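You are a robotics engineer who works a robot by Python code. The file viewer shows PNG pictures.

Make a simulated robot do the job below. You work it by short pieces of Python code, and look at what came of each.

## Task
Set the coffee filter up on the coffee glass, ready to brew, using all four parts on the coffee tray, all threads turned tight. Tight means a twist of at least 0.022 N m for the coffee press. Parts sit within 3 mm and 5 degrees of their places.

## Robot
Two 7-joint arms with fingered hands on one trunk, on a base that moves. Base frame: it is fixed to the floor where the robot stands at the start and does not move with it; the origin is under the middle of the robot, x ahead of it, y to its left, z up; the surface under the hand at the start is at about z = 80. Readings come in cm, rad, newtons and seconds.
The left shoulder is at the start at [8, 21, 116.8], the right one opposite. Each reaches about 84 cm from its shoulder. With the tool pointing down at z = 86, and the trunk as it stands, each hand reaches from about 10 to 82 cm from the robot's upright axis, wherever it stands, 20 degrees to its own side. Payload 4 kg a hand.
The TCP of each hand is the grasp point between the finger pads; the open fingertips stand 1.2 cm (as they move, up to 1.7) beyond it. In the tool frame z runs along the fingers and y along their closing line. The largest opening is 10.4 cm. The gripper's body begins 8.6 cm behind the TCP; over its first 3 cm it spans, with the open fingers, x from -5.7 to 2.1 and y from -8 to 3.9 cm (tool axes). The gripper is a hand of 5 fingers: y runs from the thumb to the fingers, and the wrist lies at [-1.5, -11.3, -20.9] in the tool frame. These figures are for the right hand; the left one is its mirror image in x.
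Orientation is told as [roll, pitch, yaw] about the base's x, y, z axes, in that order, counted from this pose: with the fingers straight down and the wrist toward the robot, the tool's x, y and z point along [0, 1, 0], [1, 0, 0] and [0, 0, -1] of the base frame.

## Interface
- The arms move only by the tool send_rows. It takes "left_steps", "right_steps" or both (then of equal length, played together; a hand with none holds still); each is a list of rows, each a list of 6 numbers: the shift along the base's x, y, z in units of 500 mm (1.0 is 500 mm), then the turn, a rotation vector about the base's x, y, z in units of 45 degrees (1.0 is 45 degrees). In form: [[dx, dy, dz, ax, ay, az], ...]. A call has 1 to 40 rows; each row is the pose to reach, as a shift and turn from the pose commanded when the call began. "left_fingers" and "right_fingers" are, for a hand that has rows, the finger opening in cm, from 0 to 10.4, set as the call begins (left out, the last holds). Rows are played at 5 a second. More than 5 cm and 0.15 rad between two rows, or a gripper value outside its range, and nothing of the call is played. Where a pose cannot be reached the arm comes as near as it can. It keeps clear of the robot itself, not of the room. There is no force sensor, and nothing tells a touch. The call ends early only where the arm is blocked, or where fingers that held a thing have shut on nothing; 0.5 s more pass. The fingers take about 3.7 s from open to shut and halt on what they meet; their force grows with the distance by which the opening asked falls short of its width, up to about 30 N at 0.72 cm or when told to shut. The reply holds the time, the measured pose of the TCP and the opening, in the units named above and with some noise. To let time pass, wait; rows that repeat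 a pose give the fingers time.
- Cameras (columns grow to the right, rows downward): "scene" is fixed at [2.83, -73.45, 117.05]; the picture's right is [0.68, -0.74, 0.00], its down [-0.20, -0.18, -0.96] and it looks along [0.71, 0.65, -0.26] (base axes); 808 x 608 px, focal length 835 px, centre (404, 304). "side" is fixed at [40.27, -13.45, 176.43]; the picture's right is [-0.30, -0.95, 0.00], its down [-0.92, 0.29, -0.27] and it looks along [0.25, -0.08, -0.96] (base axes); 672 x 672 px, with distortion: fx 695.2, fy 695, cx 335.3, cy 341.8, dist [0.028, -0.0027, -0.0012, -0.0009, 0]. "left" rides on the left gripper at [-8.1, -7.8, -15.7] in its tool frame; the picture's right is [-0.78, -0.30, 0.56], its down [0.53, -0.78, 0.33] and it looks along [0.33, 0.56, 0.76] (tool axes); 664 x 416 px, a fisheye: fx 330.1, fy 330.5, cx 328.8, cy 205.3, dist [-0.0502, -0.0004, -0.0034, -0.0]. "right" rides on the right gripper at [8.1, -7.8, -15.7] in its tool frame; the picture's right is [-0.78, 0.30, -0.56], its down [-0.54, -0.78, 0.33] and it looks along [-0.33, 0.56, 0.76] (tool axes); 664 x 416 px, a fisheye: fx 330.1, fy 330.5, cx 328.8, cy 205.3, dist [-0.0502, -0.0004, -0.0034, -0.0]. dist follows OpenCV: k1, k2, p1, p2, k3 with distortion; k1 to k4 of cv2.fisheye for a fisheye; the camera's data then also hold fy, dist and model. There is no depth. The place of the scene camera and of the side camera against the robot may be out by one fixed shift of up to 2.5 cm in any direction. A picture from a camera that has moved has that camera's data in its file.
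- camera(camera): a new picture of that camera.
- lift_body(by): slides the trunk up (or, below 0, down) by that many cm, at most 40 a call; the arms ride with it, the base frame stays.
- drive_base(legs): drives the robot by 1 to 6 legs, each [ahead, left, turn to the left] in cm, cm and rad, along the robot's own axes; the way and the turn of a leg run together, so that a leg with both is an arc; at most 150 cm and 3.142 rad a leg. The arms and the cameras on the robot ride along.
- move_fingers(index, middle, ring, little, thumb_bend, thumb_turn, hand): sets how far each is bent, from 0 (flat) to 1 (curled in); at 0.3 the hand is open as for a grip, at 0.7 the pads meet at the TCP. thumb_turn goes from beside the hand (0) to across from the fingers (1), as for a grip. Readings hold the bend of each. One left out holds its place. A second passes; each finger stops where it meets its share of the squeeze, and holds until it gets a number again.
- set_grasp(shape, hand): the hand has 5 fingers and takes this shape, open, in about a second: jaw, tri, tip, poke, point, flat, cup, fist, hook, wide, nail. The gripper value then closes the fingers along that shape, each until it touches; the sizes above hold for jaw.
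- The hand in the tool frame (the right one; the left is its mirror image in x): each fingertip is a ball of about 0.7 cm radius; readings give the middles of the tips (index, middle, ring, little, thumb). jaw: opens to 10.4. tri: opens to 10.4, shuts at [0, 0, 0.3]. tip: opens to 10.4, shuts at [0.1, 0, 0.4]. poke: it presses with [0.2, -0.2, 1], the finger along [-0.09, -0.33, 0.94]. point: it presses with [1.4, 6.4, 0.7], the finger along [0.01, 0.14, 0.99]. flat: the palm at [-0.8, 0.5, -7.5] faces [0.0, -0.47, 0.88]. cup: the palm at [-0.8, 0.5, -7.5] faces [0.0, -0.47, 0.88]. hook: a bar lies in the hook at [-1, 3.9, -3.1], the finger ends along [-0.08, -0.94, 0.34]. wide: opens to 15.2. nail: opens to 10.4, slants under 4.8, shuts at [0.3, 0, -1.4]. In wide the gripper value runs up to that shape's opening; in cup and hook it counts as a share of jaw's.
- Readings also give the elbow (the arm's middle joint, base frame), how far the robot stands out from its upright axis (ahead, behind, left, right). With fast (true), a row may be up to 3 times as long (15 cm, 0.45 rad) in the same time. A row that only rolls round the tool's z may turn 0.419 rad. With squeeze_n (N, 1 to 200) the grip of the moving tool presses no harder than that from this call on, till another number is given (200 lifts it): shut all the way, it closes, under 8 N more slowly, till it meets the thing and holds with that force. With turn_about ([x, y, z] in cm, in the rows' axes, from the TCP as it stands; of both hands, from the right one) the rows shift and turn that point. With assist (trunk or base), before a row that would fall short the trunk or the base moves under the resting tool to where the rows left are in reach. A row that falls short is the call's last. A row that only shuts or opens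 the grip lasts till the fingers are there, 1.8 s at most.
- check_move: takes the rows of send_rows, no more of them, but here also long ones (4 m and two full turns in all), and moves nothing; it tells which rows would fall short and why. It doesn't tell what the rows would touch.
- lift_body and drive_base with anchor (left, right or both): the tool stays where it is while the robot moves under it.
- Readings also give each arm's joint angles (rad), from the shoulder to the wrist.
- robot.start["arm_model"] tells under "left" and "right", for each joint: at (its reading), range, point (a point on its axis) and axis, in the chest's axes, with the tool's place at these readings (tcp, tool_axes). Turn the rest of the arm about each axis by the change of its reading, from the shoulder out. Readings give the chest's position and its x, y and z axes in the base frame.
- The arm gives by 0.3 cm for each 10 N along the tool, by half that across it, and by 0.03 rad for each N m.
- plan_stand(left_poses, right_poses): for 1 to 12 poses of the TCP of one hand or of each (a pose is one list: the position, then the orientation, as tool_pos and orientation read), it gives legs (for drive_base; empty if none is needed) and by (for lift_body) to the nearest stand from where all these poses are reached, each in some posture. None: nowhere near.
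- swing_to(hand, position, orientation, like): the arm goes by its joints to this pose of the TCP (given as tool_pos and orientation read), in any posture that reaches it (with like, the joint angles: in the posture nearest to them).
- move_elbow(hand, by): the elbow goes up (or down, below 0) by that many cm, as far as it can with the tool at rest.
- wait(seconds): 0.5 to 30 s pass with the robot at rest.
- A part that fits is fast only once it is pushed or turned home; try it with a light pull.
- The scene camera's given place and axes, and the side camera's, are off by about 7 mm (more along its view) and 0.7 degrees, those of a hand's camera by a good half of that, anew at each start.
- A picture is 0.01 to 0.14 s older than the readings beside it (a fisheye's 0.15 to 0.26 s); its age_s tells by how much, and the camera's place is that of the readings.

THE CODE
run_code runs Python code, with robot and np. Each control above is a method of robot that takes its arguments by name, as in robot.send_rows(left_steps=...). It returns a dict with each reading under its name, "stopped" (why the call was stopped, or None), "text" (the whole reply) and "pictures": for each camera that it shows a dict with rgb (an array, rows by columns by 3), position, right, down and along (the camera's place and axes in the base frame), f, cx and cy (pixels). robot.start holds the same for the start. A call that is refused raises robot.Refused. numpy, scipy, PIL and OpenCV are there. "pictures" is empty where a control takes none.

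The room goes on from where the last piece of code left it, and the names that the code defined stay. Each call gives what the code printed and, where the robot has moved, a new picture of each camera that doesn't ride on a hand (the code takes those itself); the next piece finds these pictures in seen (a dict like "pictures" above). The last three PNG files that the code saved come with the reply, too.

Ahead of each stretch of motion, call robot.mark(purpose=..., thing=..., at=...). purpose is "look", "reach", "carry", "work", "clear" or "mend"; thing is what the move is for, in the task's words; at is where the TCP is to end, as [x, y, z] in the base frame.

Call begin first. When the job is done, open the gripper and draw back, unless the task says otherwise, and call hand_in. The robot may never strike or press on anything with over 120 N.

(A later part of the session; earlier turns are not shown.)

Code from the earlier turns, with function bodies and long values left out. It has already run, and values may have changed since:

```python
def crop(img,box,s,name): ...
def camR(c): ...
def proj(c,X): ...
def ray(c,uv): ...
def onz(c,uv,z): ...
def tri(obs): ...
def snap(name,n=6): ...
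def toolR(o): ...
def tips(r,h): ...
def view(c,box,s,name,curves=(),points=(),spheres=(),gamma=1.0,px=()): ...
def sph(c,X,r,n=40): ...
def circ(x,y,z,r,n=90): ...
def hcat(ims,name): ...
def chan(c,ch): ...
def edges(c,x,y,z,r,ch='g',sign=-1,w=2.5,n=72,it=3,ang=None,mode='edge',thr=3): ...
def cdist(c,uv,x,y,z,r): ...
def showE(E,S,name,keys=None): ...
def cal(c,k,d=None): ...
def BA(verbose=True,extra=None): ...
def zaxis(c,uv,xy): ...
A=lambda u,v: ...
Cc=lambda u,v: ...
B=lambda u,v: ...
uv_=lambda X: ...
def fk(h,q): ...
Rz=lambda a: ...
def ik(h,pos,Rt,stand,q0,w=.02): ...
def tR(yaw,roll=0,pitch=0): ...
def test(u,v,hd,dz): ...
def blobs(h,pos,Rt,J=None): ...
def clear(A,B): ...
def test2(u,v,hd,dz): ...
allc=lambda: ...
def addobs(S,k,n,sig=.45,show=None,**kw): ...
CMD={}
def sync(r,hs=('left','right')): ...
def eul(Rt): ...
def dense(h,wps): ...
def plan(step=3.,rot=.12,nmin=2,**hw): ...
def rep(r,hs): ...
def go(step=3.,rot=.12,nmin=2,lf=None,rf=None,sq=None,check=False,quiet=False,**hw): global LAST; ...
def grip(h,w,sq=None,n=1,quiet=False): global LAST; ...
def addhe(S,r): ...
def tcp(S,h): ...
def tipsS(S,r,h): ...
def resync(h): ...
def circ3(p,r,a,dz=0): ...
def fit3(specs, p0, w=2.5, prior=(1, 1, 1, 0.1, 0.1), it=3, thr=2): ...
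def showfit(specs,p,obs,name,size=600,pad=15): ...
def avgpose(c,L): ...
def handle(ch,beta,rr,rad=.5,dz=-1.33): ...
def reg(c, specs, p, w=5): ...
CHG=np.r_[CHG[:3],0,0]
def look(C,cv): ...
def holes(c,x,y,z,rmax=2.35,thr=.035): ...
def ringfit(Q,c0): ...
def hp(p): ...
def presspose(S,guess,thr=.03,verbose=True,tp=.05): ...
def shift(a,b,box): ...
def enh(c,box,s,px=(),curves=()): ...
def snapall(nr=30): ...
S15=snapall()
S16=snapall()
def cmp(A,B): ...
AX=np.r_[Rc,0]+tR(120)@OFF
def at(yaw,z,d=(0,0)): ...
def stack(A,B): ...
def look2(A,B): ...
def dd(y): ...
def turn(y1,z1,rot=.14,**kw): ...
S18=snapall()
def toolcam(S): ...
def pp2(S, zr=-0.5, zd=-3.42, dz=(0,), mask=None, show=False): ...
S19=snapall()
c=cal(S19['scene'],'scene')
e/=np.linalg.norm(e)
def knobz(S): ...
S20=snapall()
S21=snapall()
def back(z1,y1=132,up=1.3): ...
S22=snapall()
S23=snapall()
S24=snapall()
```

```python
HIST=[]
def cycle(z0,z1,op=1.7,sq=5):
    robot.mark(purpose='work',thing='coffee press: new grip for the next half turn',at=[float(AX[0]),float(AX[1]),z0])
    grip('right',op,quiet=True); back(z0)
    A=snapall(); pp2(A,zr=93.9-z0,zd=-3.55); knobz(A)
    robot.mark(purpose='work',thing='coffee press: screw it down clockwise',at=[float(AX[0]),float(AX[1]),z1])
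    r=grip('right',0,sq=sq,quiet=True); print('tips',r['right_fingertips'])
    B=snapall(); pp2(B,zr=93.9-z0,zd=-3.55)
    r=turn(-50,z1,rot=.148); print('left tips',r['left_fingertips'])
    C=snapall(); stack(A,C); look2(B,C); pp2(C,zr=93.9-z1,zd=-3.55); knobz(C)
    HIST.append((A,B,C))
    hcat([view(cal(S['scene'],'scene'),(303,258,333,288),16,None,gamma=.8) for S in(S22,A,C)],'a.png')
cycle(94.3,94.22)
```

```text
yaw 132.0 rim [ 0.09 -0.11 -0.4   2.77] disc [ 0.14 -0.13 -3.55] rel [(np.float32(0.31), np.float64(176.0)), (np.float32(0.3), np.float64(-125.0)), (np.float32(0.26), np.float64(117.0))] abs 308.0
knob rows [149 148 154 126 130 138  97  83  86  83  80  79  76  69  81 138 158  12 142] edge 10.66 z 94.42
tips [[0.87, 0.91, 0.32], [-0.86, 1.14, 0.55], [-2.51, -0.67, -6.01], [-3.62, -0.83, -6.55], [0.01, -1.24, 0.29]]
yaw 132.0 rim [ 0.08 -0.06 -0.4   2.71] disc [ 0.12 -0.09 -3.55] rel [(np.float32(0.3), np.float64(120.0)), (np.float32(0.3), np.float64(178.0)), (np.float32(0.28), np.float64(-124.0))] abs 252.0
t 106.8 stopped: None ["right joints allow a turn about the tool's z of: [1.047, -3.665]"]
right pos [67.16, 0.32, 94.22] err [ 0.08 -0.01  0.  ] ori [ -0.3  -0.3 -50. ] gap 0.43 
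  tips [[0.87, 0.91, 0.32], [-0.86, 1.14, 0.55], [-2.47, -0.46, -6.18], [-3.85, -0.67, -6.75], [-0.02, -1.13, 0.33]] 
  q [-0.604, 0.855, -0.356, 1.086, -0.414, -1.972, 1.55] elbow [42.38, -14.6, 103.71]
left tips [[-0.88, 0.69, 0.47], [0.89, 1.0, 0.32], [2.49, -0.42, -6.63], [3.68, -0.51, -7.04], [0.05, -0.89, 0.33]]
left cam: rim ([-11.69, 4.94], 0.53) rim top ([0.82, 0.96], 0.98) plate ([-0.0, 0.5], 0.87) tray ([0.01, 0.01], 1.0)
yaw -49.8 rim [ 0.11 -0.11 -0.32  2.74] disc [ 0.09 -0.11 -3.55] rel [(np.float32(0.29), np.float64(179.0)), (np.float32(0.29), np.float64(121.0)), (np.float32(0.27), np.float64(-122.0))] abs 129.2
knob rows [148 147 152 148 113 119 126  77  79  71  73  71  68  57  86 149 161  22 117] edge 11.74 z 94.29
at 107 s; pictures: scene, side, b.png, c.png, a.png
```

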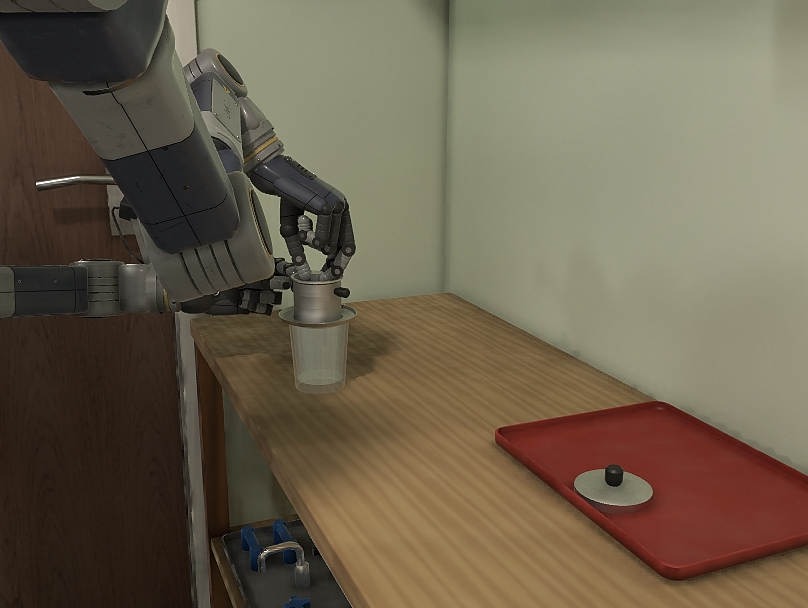

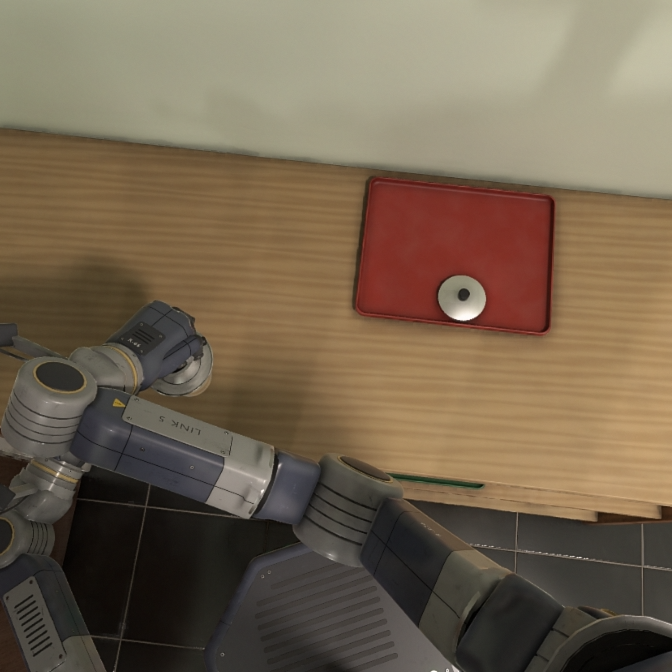

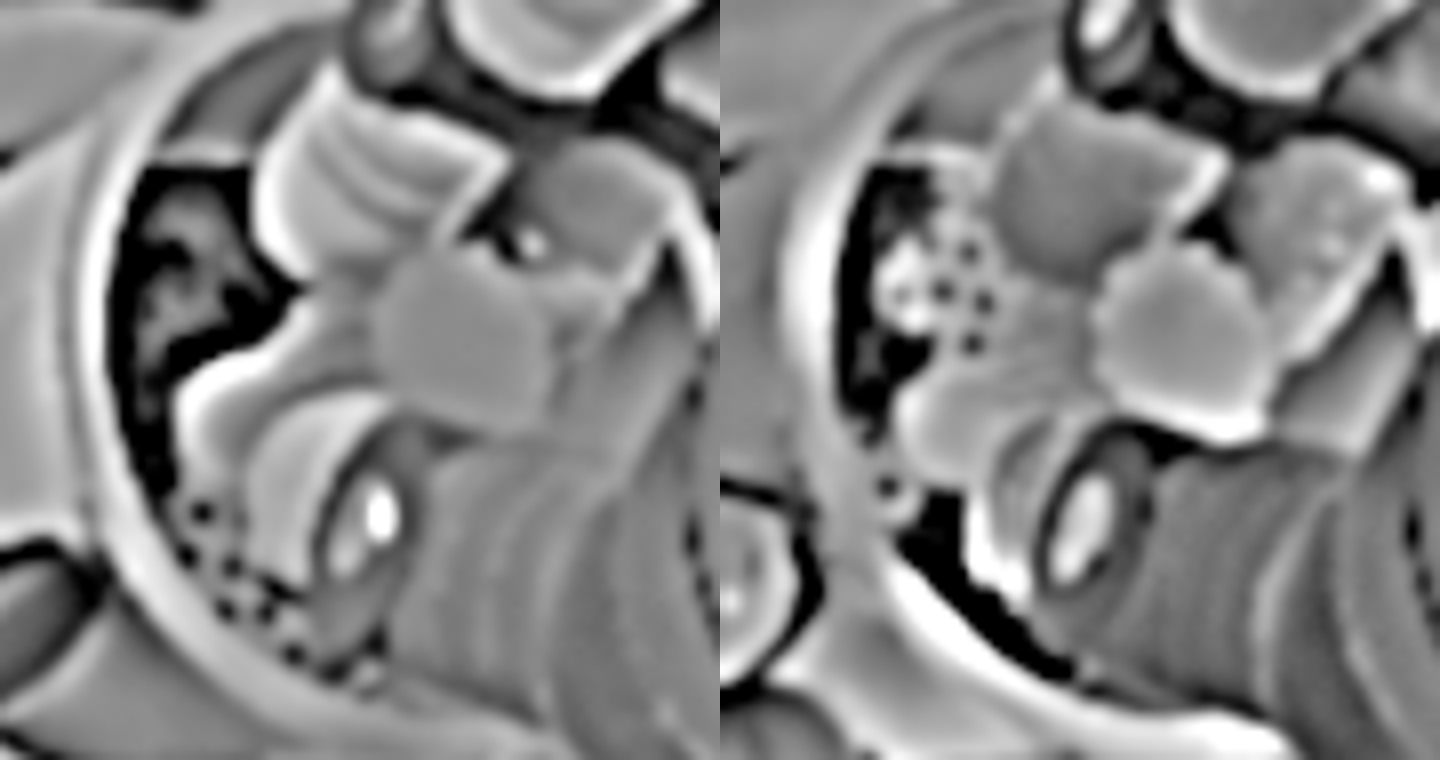

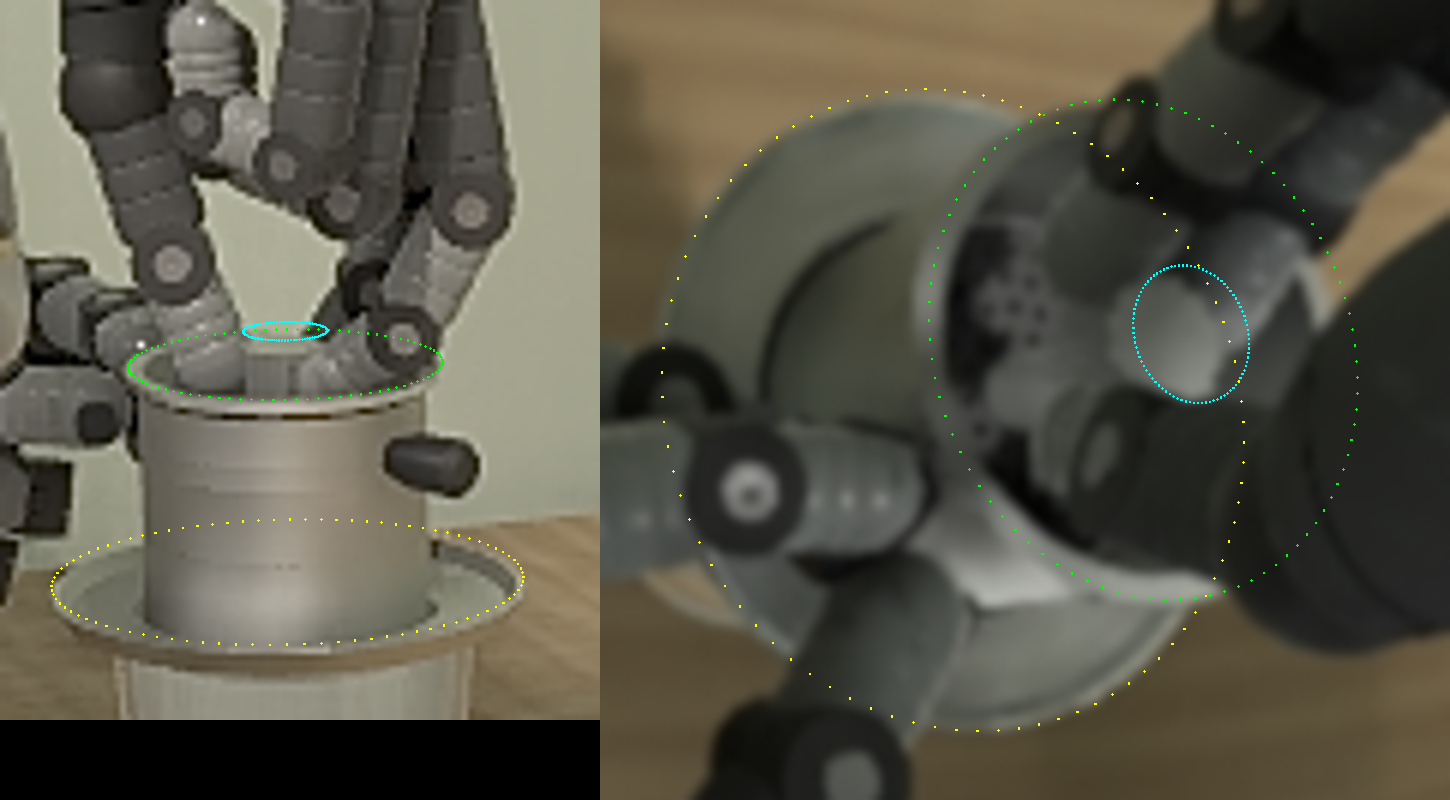

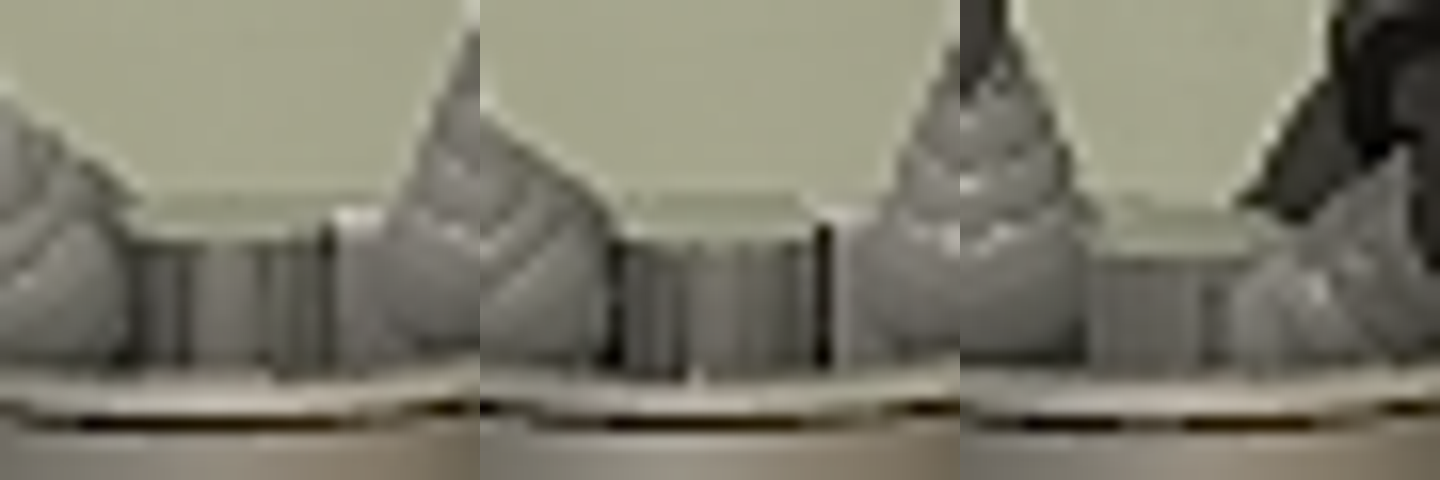

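```python
DX_=[.14,.1,.05,-.03]; DY_=[.15,.17,.15,.03]
cycle(94.25,94.18,op=1.6)
```

```text
yaw 131.6 rim [ 0.17  0.04 -0.35  2.75] disc [ 0.19  0.06 -3.55] rel [(np.float32(0.31), np.float64(-1.0)), (np.float32(0.31), np.float64(-60.0)), (np.float32(0.28), np.float64(58.0))] abs 130.6
knob rows [149 147 145 171 120 128 136  76  86  83  80  78  75  63  96 152 166  10 123] edge 11.44 z 94.33
tips [[0.87, 1.09, 0.31], [-0.89, 1.21, 0.43], [-2.4, -0.76, -5.89], [-3.59, -0.76, -6.55], [-0.06, -1.16, 0.31]]
yaw 132.0 rim [ 0.17  0.   -0.35  2.7 ] disc [ 0.25 -0.04 -3.55] rel [(np.float32(0.34), np.float64(-60.0)), (np.float32(0.33), np.float64(-2.0)), (np.float32(0.29), np.float64(56.0))] abs 72.0
t 121.5 stopped: None ["right joints allow a turn about the tool's z of: [1.047, -3.665]"]
right pos [67.04, 0.34, 94.15] err [-0.07  0.02 -0.03] ori [ -0.2  -0.3 -49.9] gap 0.6 
  tips [[0.87, 1.03, 0.39], [-0.84, 1.22, 0.53], [-2.51, -0.65, -6.17], [-3.63, -0.7, -6.69], [-0.08, -1.16, 0.36]] 
  q [-0.602, 0.859, -0.36, 1.084, -0.408, -1.972, 1.552] elbow [42.24, -14.53, 103.92]
left tips [[-0.88, 0.69, 0.47], [0.89, 1.0, 0.32], [2.49, -0.42, -6.63], [3.68, -0.51, -7.04], [0.05, -0.89, 0.33]]
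left cam: rim ([-10.41, 1.61], 0.63) rim top ([0.05, -0.64], 0.98) plate ([0.27, 0.26], 0.78) tray ([0.03, 0.03], 1.0)
yaw -50.0 rim [ 0.14 -0.05 -0.28  2.73] disc [ 0.13 -0.05 -3.55] rel [(np.float32(0.35), np.float64(2.0)), (np.float32(0.35), np.float64(61.0)), (np.float32(0.33), np.float64(-58.0))] abs 312.0
knob rows [149 148 151 140 127 120 130  85  67  69  67  66  65  55  77 130 145  11 145] edge 11.73 z 94.30
at 121 s; pictures: scene, side, b.png, c.png, a.png
```

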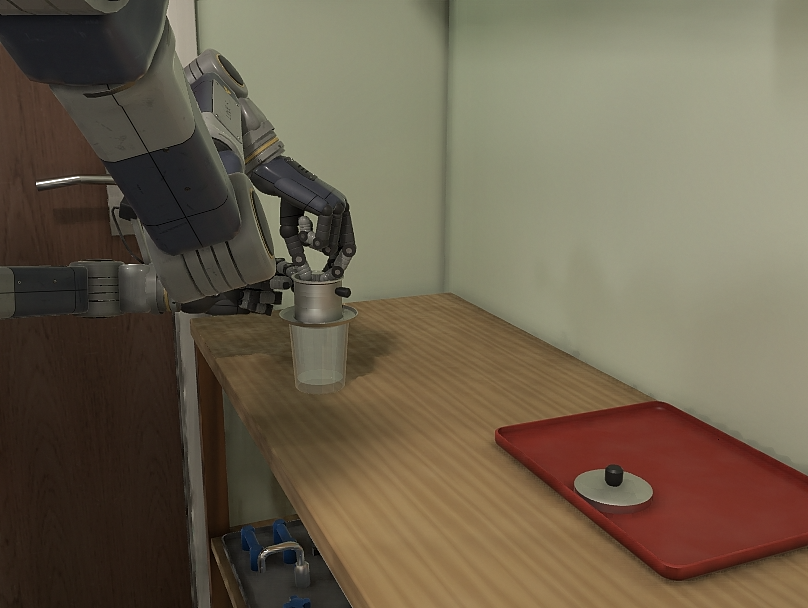

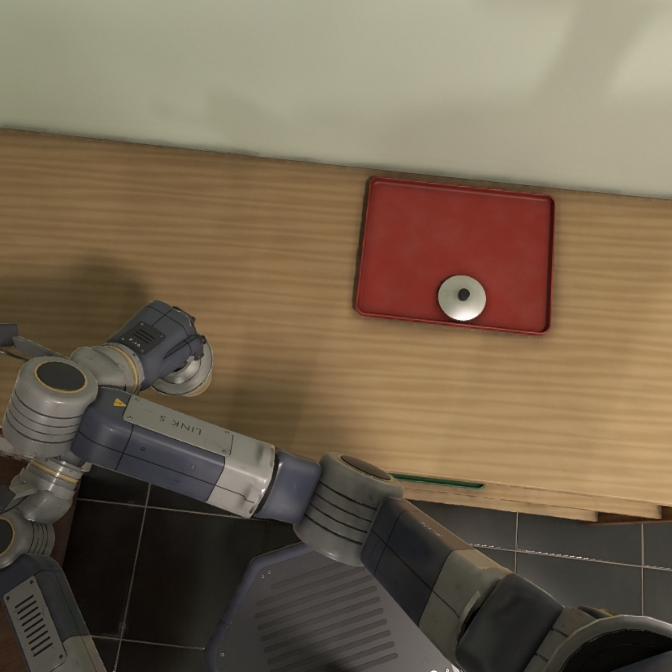

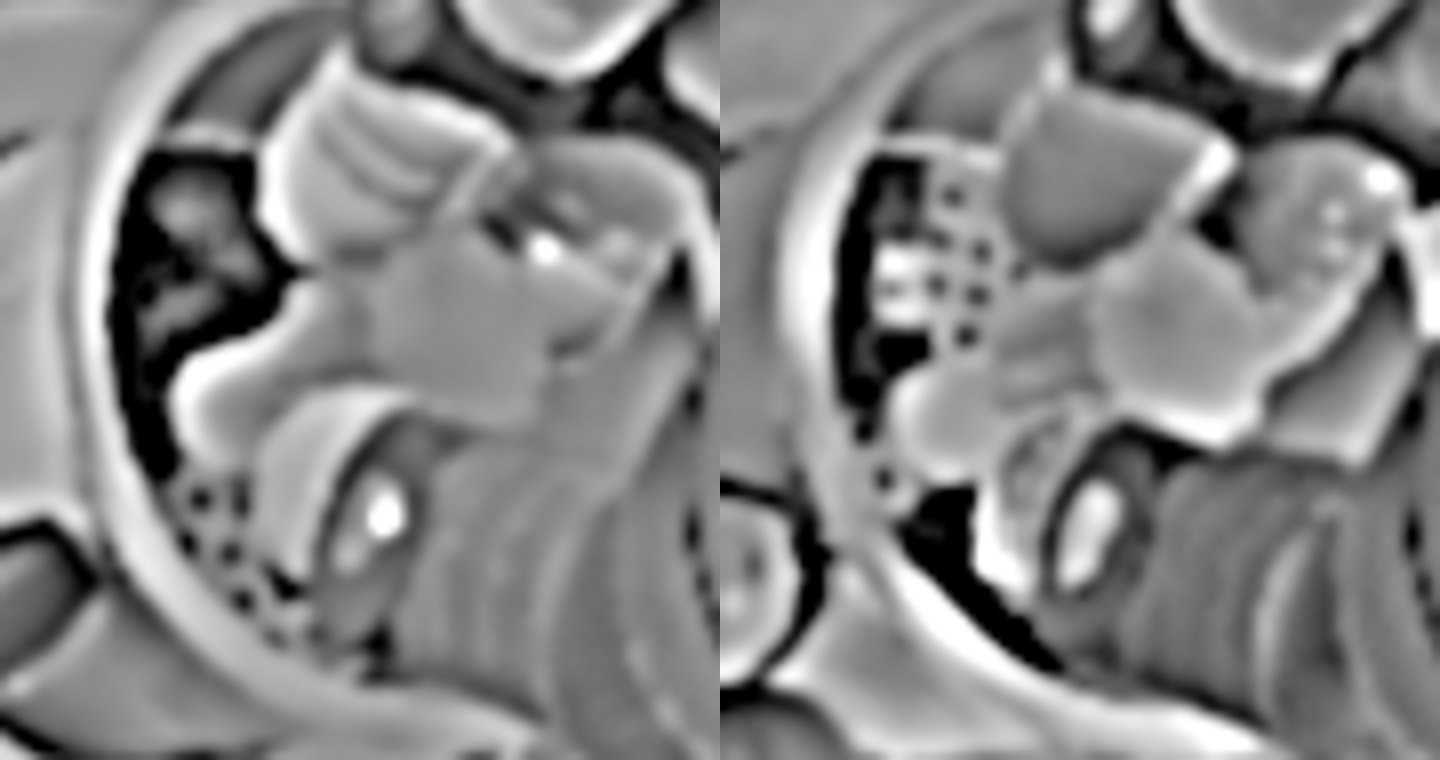

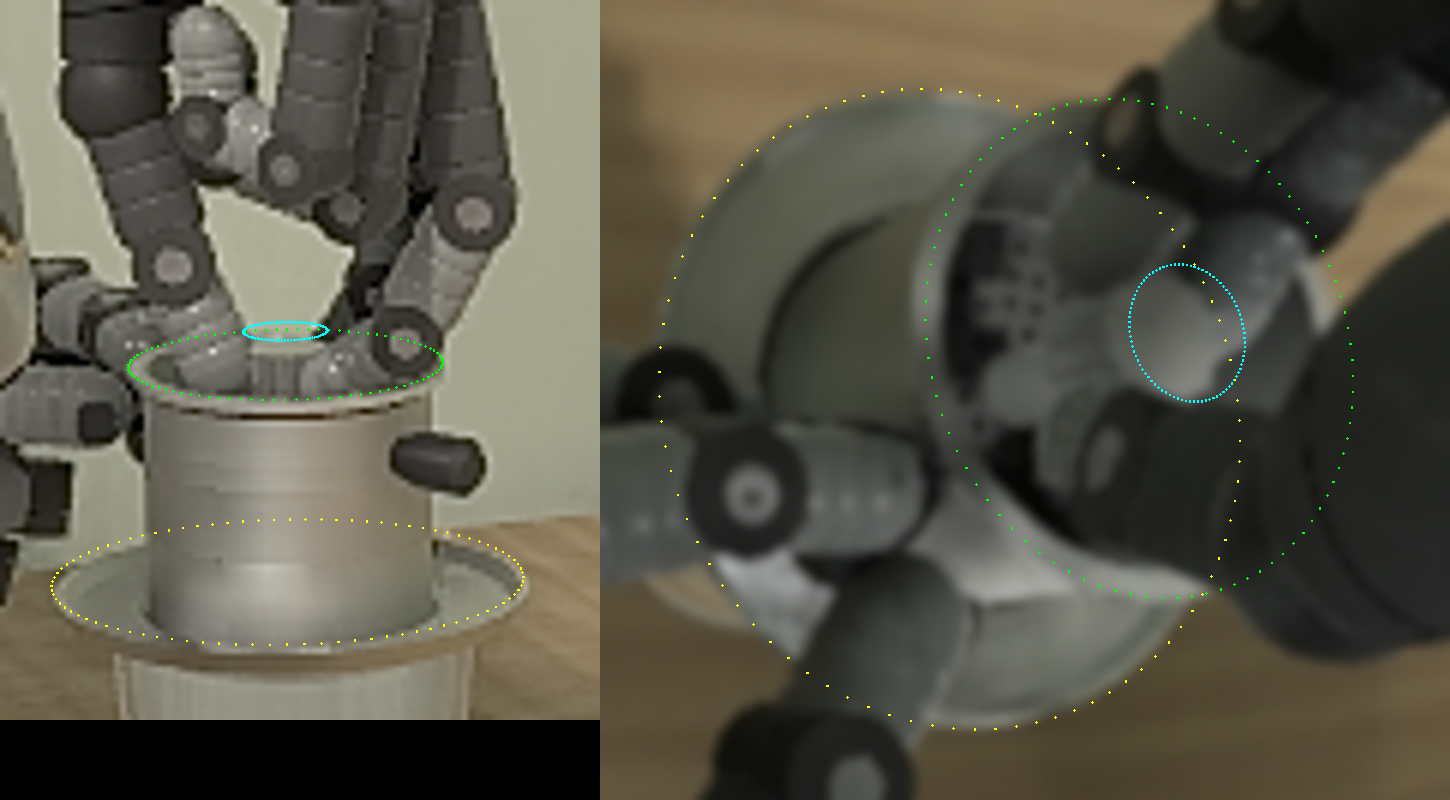

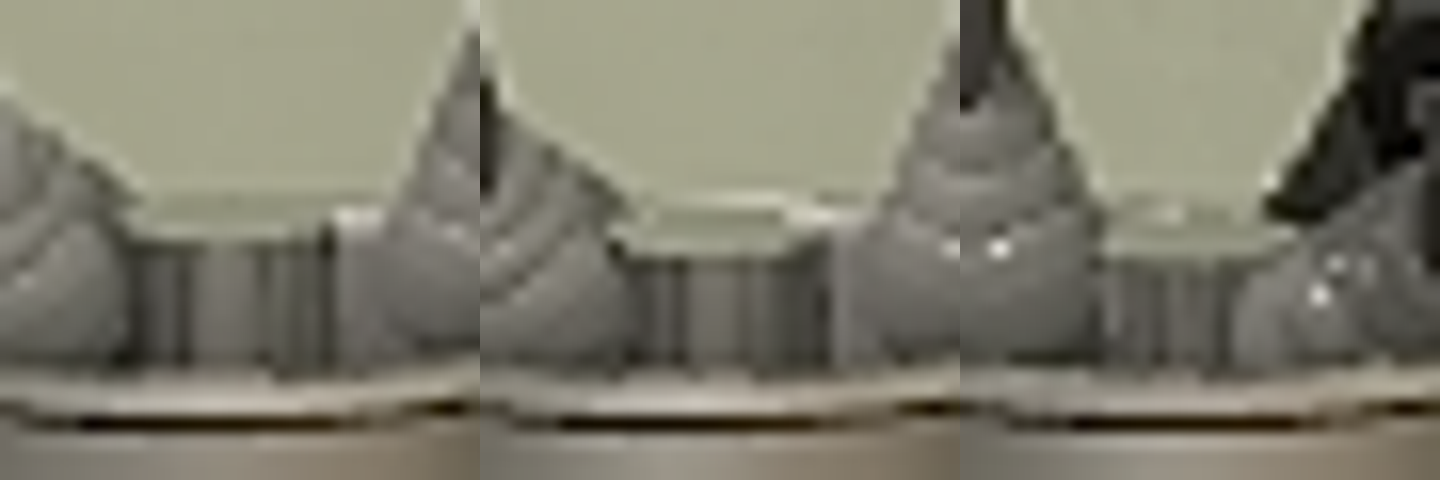

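```python
cycle(94.22,94.15,op=1.55)
```

```text
yaw 131.8 rim [ 0.19 -0.12 -0.32  2.79] disc [ 0.23 -0.09 -3.55] rel [(np.float32(0.25), np.float64(-121.0)), (np.float32(0.24), np.float64(179.0)), (np.float32(0.23), np.float64(-64.0))] abs 10.8
knob rows [149 148 147 163 120 128 139  86  76  71  69  66  63  48  97 150 163  12 120] edge 11.77 z 94.29
tips [[0.85, 0.86, 0.44], [-0.73, 1.18, 0.52], [-2.4, -0.66, -5.87], [-3.64, -0.81, -6.47], [-0.03, -1.29, 0.34]]
yaw 131.7 rim [ 0.04 -0.02 -0.32  2.73] disc [ 0.08 -0.02 -3.55] rel [(np.float32(0.35), np.float64(-179.0)), (np.float32(0.34), np.float64(-120.0)), (np.float32(0.32), np.float64(122.0))] abs 312.7
t 136.7 stopped: None ["right joints allow a turn about the tool's z of: [1.047, -3.665]"]
right pos [67.17, 0.41, 94.2] err [0.06 0.09 0.05] ori [ -0.1  -0.6 -49.9] gap 0.74 
  tips [[0.85, 0.86, 0.44], [-0.96, 1.12, 0.53], [-2.47, -0.58, -6.2], [-3.65, -0.73, -6.78], [-0.13, -1.23, 0.17]] 
  q [-0.599, 0.857, -0.368, 1.086, -0.408, -1.974, 1.555] elbow [42.37, -14.54, 104.11]
left tips [[-0.83, 0.62, 0.43], [0.89, 1.0, 0.32], [2.49, -0.42, -6.63], [3.68, -0.51, -7.04], [0.05, -0.89, 0.33]]
left cam: rim ([-10.02, 0.99], 0.71) rim top ([0.56, -0.23], 0.98) plate ([0.29, 0.49], 0.84) tray ([0.08, -0.15], 1.0)
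yaw -49.9 rim [ 0.04 -0.06 -0.25  2.72] disc [ 0.02 -0.05 -3.55] rel [(np.float32(0.36), np.float64(-176.0)), (np.float32(0.36), np.float64(-118.0)), (np.float32(0.32), np.float64(126.0))] abs 134.1
knob rows [149 148 151 131 175 111 123 128  67  77  74  74  70  59  87 157 171  13 119] edge 12.38 z 94.22
at 137 s; pictures: scene, side, b.png, c.png, a.png
```

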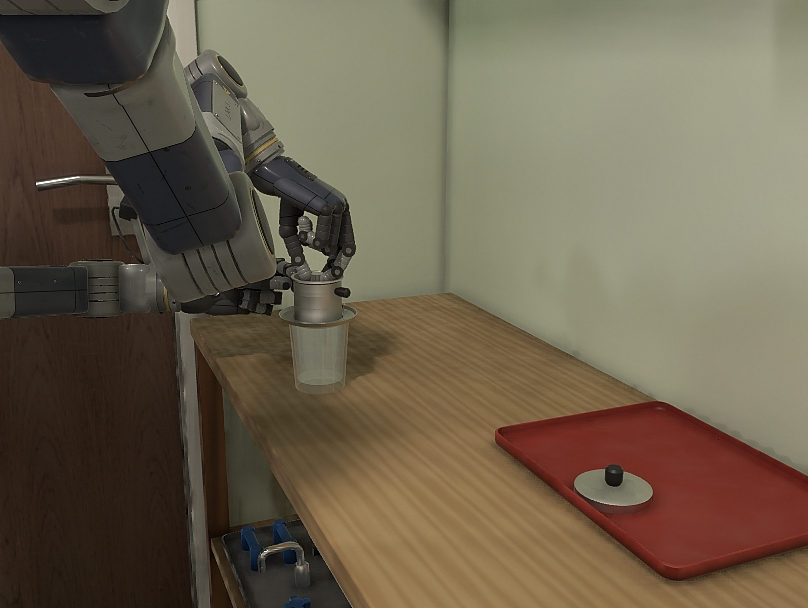

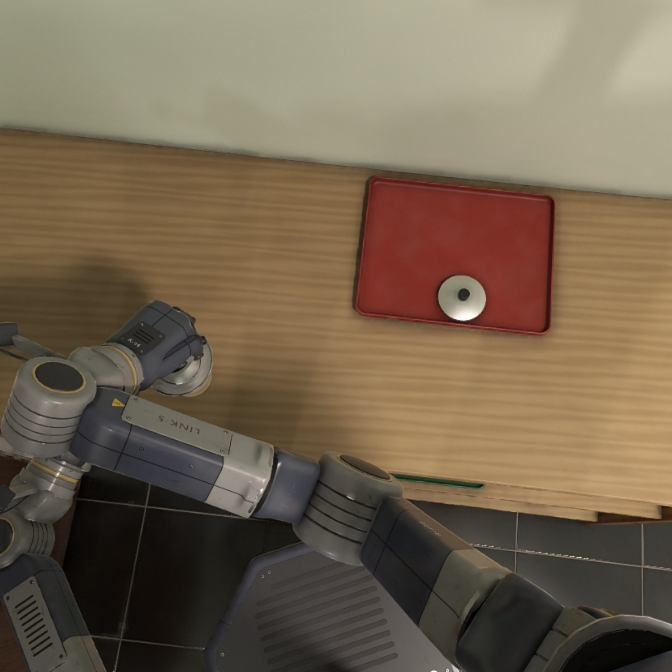

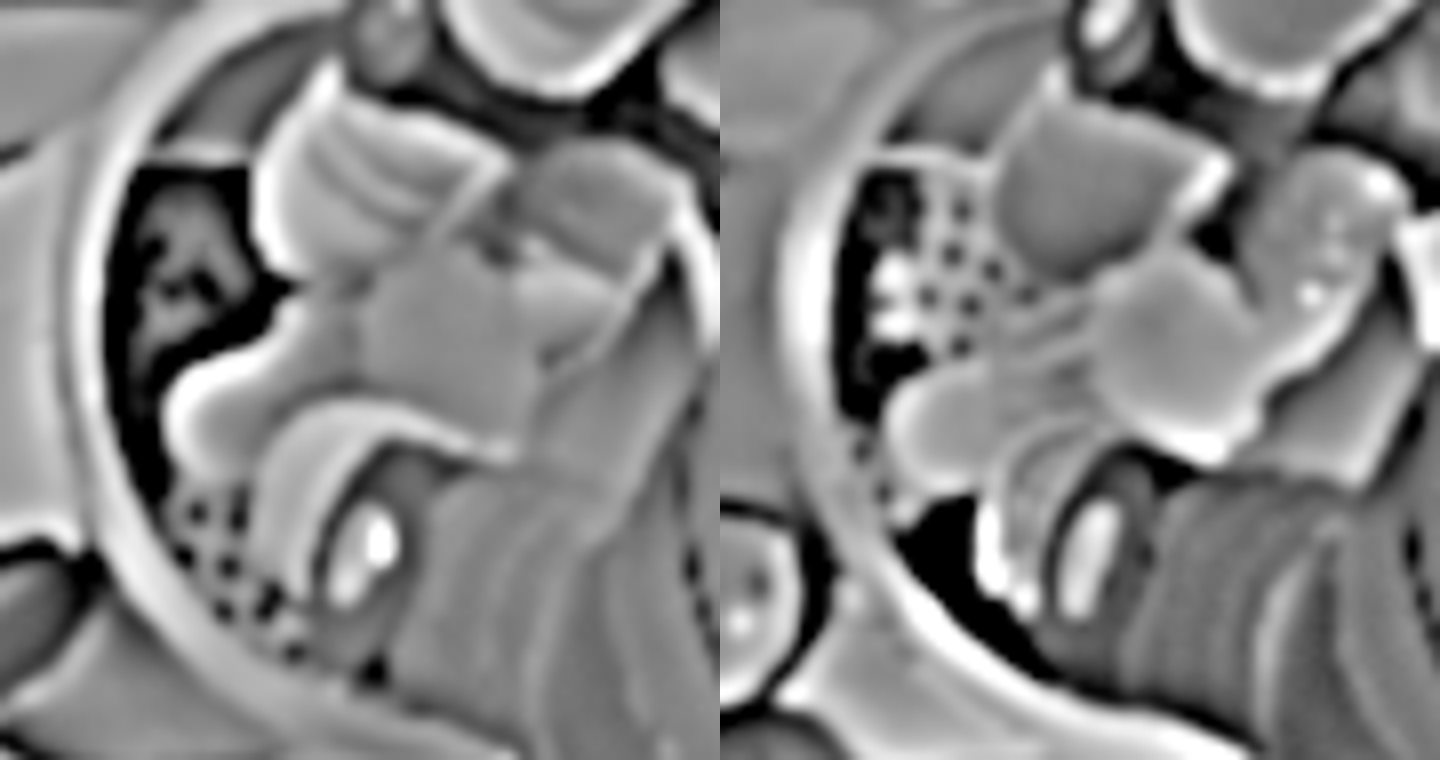

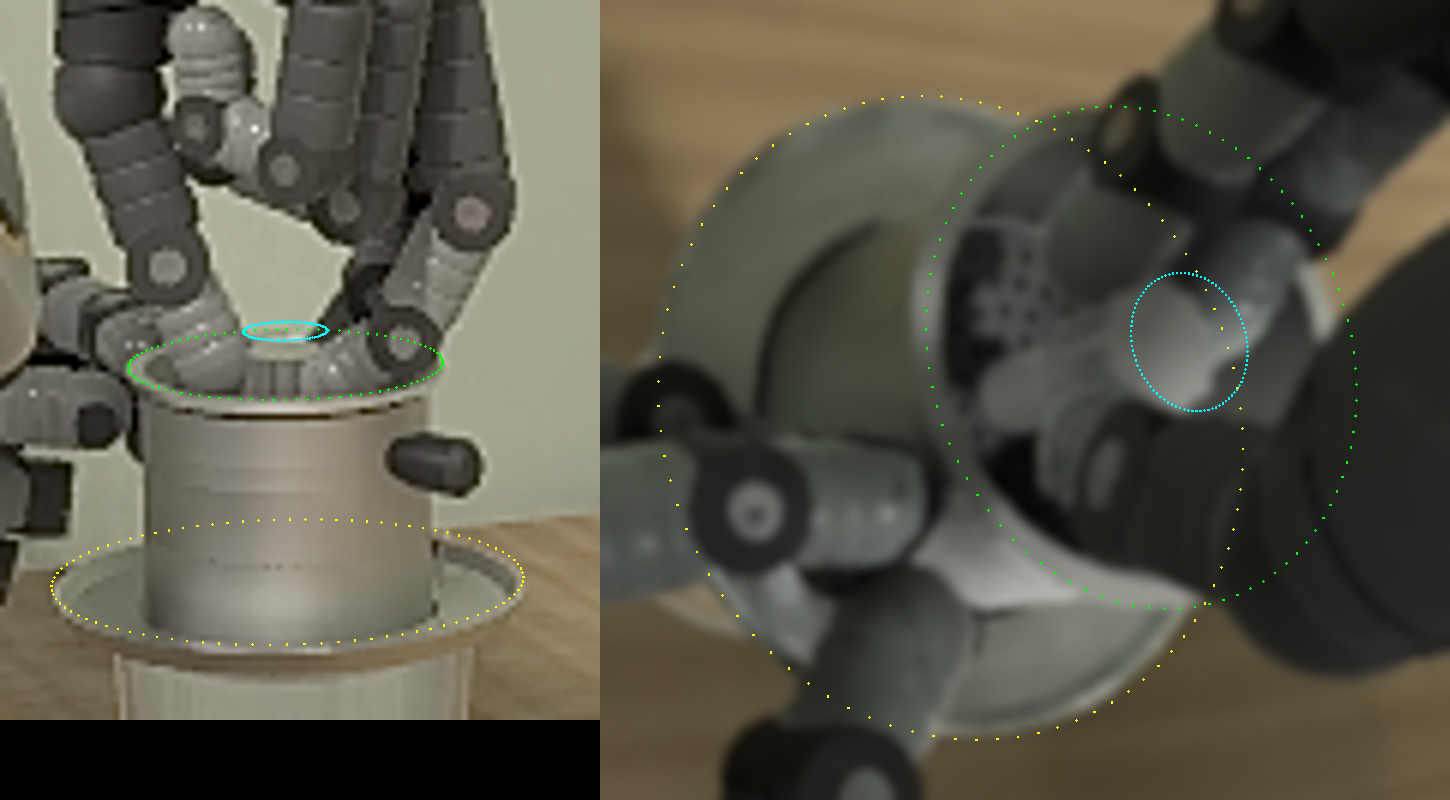

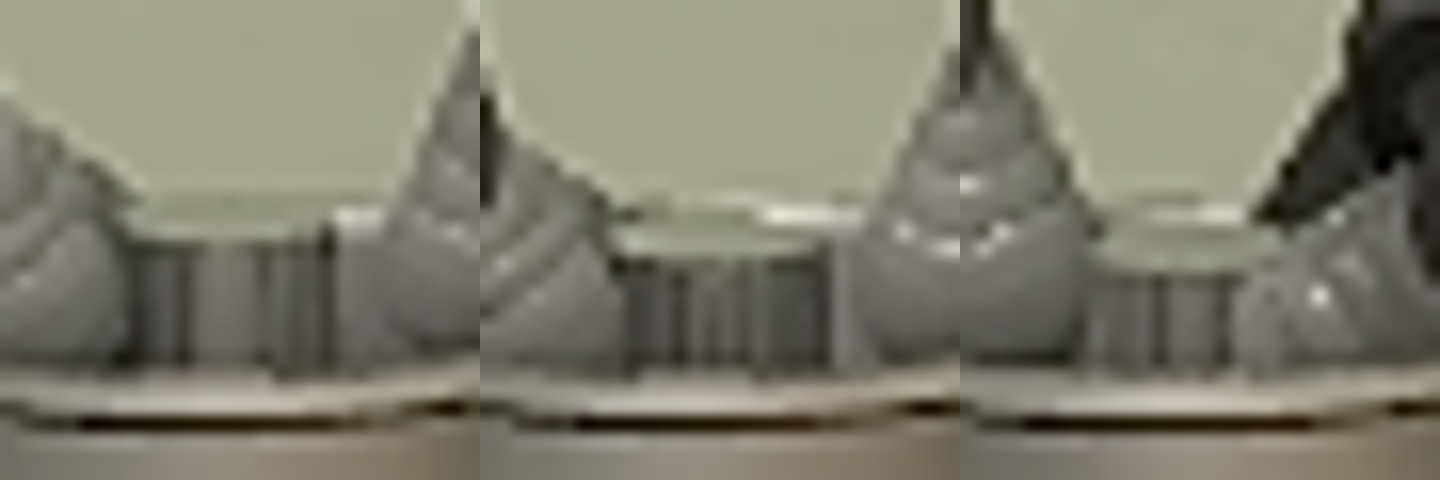

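```python
cycle(94.18,94.11,op=1.5)
```

```text
yaw 131.7 rim [ 0.09  0.   -0.28  2.72] disc [ 0.11 -0.01 -3.55] rel [(np.float32(0.25), np.float64(-59.0)), (np.float32(0.25), np.float64(0.0)), (np.float32(0.23), np.float64(60.0))] abs 72.7
knob rows [149 148 146 148 192 116 131 130  52  65  66  65  64  55  87 143 159  12 134] edge 12.29 z 94.23
tips [[0.82, 0.99, 0.46], [-0.83, 1.2, 0.37], [-2.47, -0.72, -5.94], [-3.53, -0.83, -6.5], [-0.02, -1.21, 0.27]]
yaw 131.6 rim [ 0.11 -0.01 -0.28  2.74] disc [ 0.16 -0.03 -3.55] rel [(np.float32(0.33), np.float64(-58.0)), (np.float32(0.31), np.float64(-116.0)), (np.float32(0.31), np.float64(2.0))] abs 73.6
t 150.9 stopped: None ["right joints allow a turn about the tool's z of: [1.047, -3.665]"]
right pos [67.06, 0.43, 94.02] err [-0.05  0.11 -0.09] ori [ -0.3  -0.3 -50. ] gap 0.79 
  tips [[0.82, 0.99, 0.46], [-0.83, 1.2, 0.37], [-2.5, -0.53, -6.07], [-3.52, -0.69, -6.7], [-0.02, -1.21, 0.27]] 
  q [-0.595, 0.859, -0.375, 1.084, -0.396, -1.976, 1.559] elbow [42.67, -14.9, 103.64]
left tips [[-0.83, 0.62, 0.43], [0.89, 1.0, 0.32], [2.49, -0.42, -6.63], [3.68, -0.51, -7.04], [0.05, -0.89, 0.33]]
left cam: rim ([-11.53, 3.36], 0.63) rim top ([0.7, 0.35], 0.98) plate ([0.38, 1.89], 0.83) tray ([-0.03, 0.02], 1.0)
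yaw -50.0 rim [ 0.13 -0.02 -0.21  2.74] disc [ 0.15  0.   -3.55] rel [(np.float32(0.4), np.float64(3.0)), (np.float32(0.39), np.float64(61.0)), (np.float32(0.37), np.float64(-56.0))] abs 313.0
knob rows [148 148 151 134 136 116 122 132  77  73  75  73  72  60  82 157 171  13 118] edge 12.50 z 94.20
at 151 s; pictures: scene, side, b.png, c.png, a.png
```

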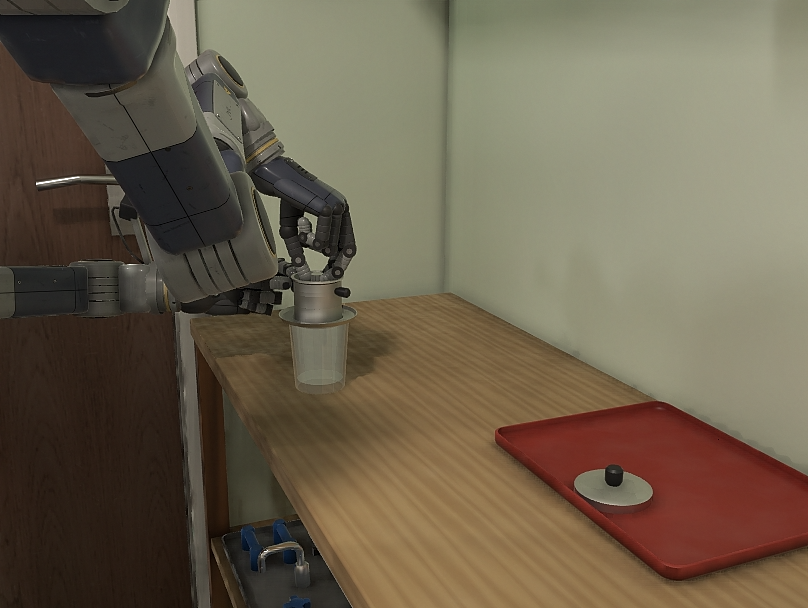

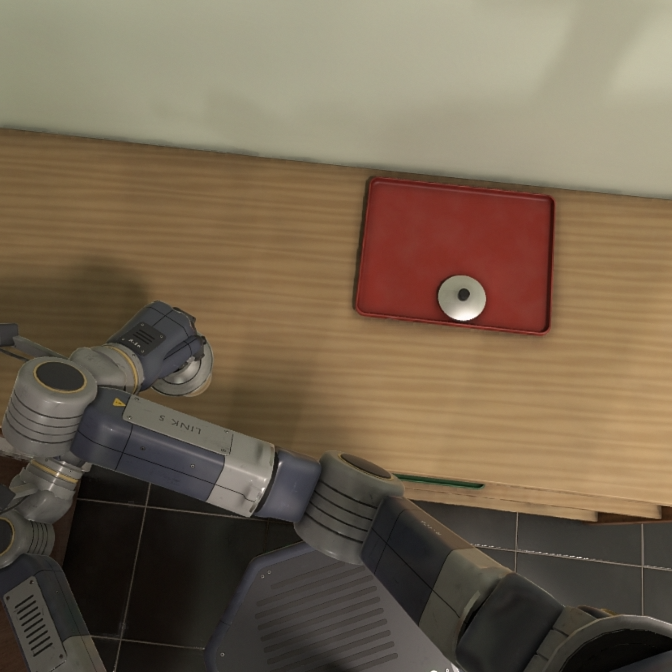

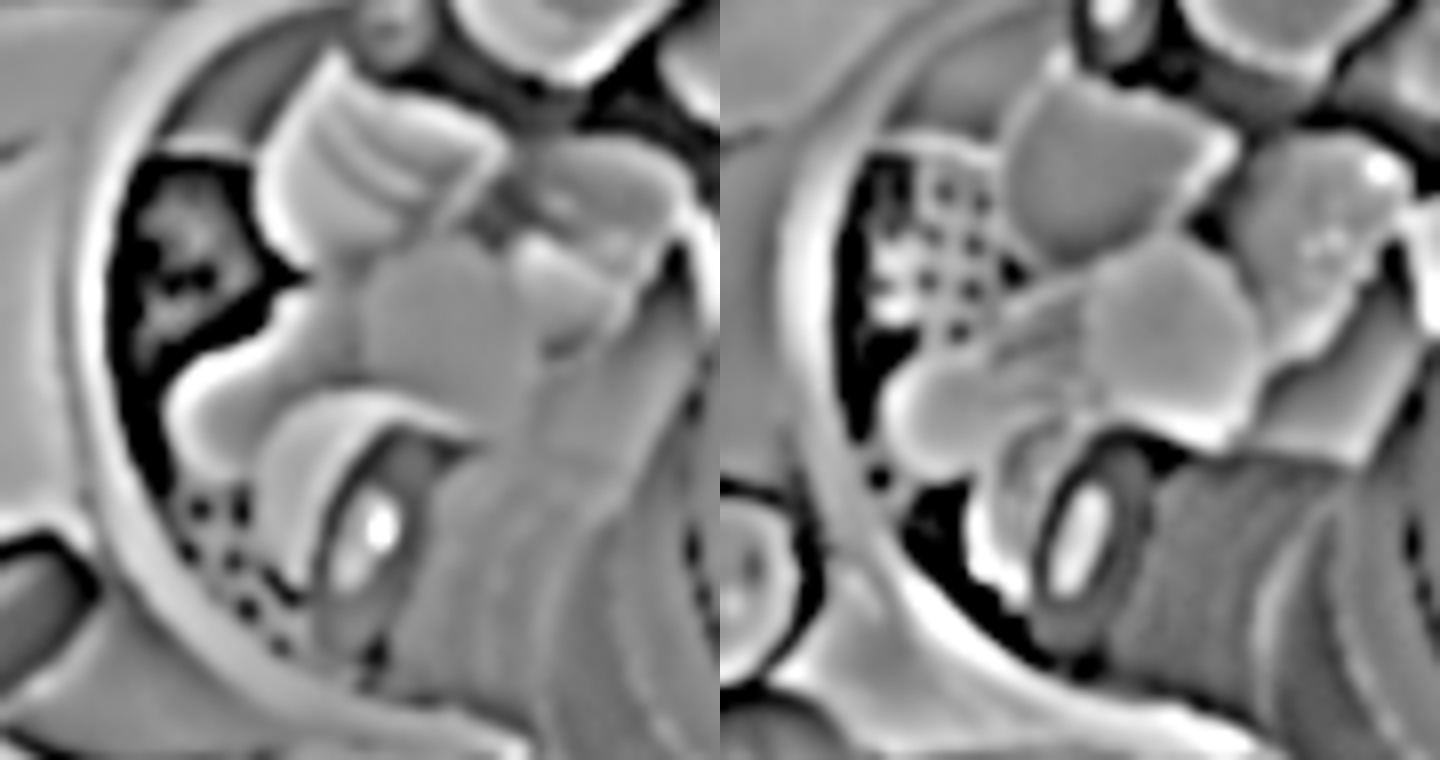

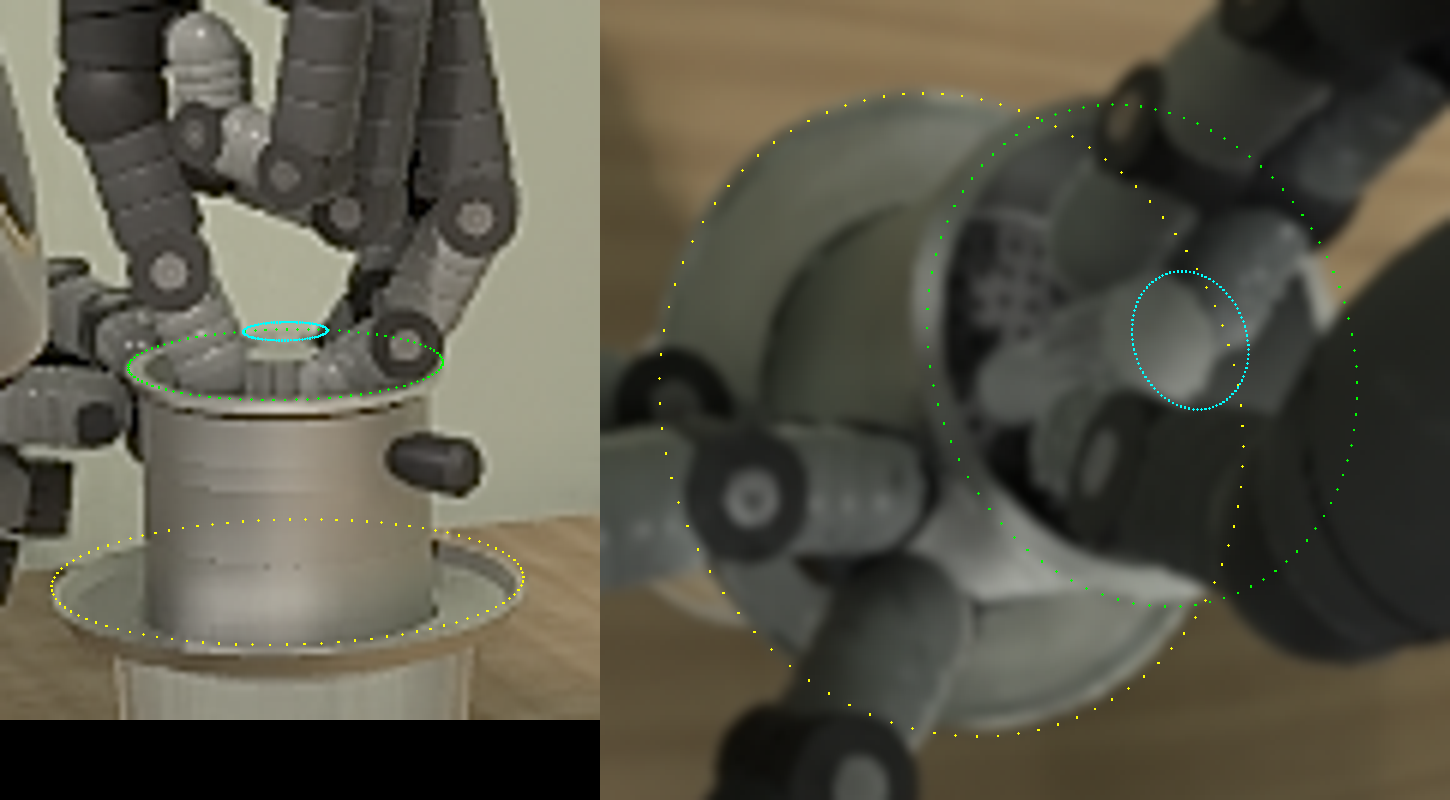

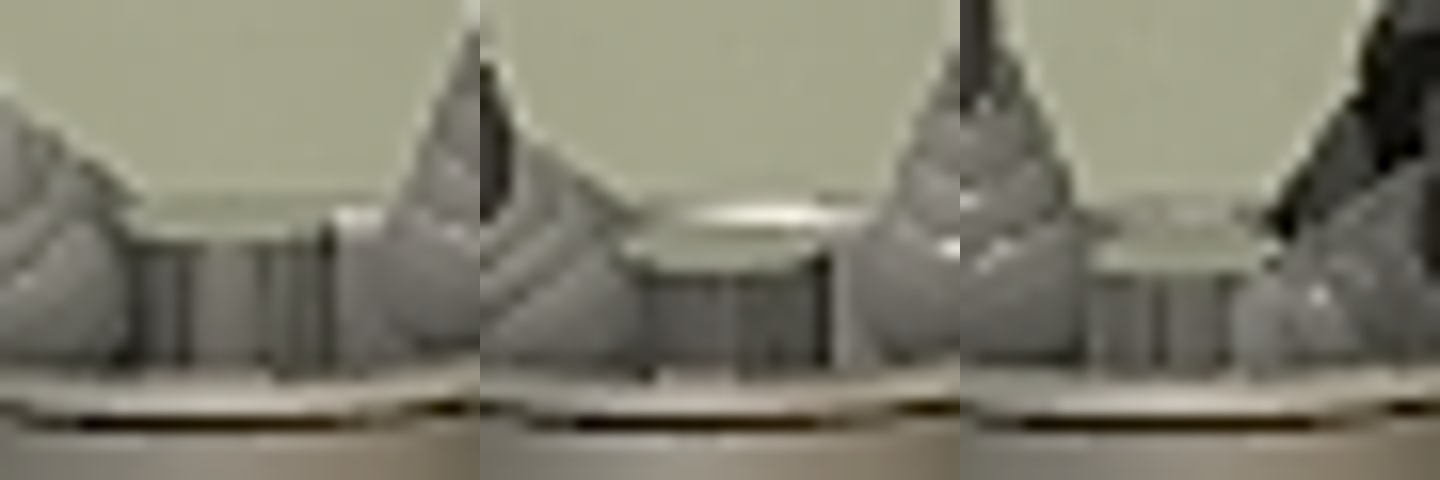

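```python
cycle(94.15,94.08,op=1.5)
```

```text
yaw 131.7 rim [ 0.17 -0.02 -0.25  2.76] disc [ 0.18  0.01 -3.55] rel [(np.float32(0.28), np.float64(-180.0)), (np.float32(0.27), np.float64(121.0)), (np.float32(0.26), np.float64(-120.0))] abs 311.7
knob rows [149 148 145 149 207 122 127 144  68  60  63  63  60  46  94 144 157  14 124] edge 12.53 z 94.20
tips [[0.89, 0.99, 0.4], [-0.92, 1.1, 0.49], [-2.5, -0.79, -5.97], [-3.61, -0.71, -6.48], [0.06, -1.17, 0.3]]
yaw 132.1 rim [ 0.13  0.03 -0.25  2.73] disc [ 0.13  0.04 -3.55] rel [(np.float32(0.29), np.float64(120.0)), (np.float32(0.29), np.float64(179.0)), (np.float32(0.26), np.float64(62.0))] abs 252.1
t 165.3 stopped: None ["right joints allow a turn about the tool's z of: [1.047, -3.665]"]
right pos [67.14, 0.38, 94.09] err [0.03 0.06 0.01] ori [ -0.3  -0.3 -49.8] gap 0.42 
  tips [[0.89, 0.99, 0.4], [-0.92, 1.1, 0.49], [-2.55, -0.52, -6.15], [-3.7, -0.66, -6.8], [-0.17, -1.29, 0.32]] 
  q [-0.592, 0.859, -0.38, 1.086, -0.393, -1.974, 1.559] elbow [42.62, -14.95, 103.84]
left tips [[-0.83, 0.62, 0.43], [0.89, 1.0, 0.32], [2.49, -0.42, -6.63], [3.68, -0.51, -7.04], [0.05, -0.89, 0.33]]
left cam: rim ([-9.92, 1.79], 0.69) rim top ([0.24, -0.24], 0.98) plate ([-0.16, 0.39], 0.85) tray ([0.01, 0.17], 1.0)
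yaw -49.8 rim [ 0.07 -0.05 -0.18  2.73] disc [ 0.07 -0.07 -3.55] rel [(np.float32(0.31), np.float64(-171.0)), (np.float32(0.3), np.float64(130.0)), (np.float32(0.28), np.float64(-113.0))] abs 139.2
knob rows [148 147 151 133 148 104 120 125 104  56  63  65  64  54  91 152 171   9 130] edge 13.06 z 94.14
at 165 s; pictures: scene, side, b.png, c.png, a.png
```

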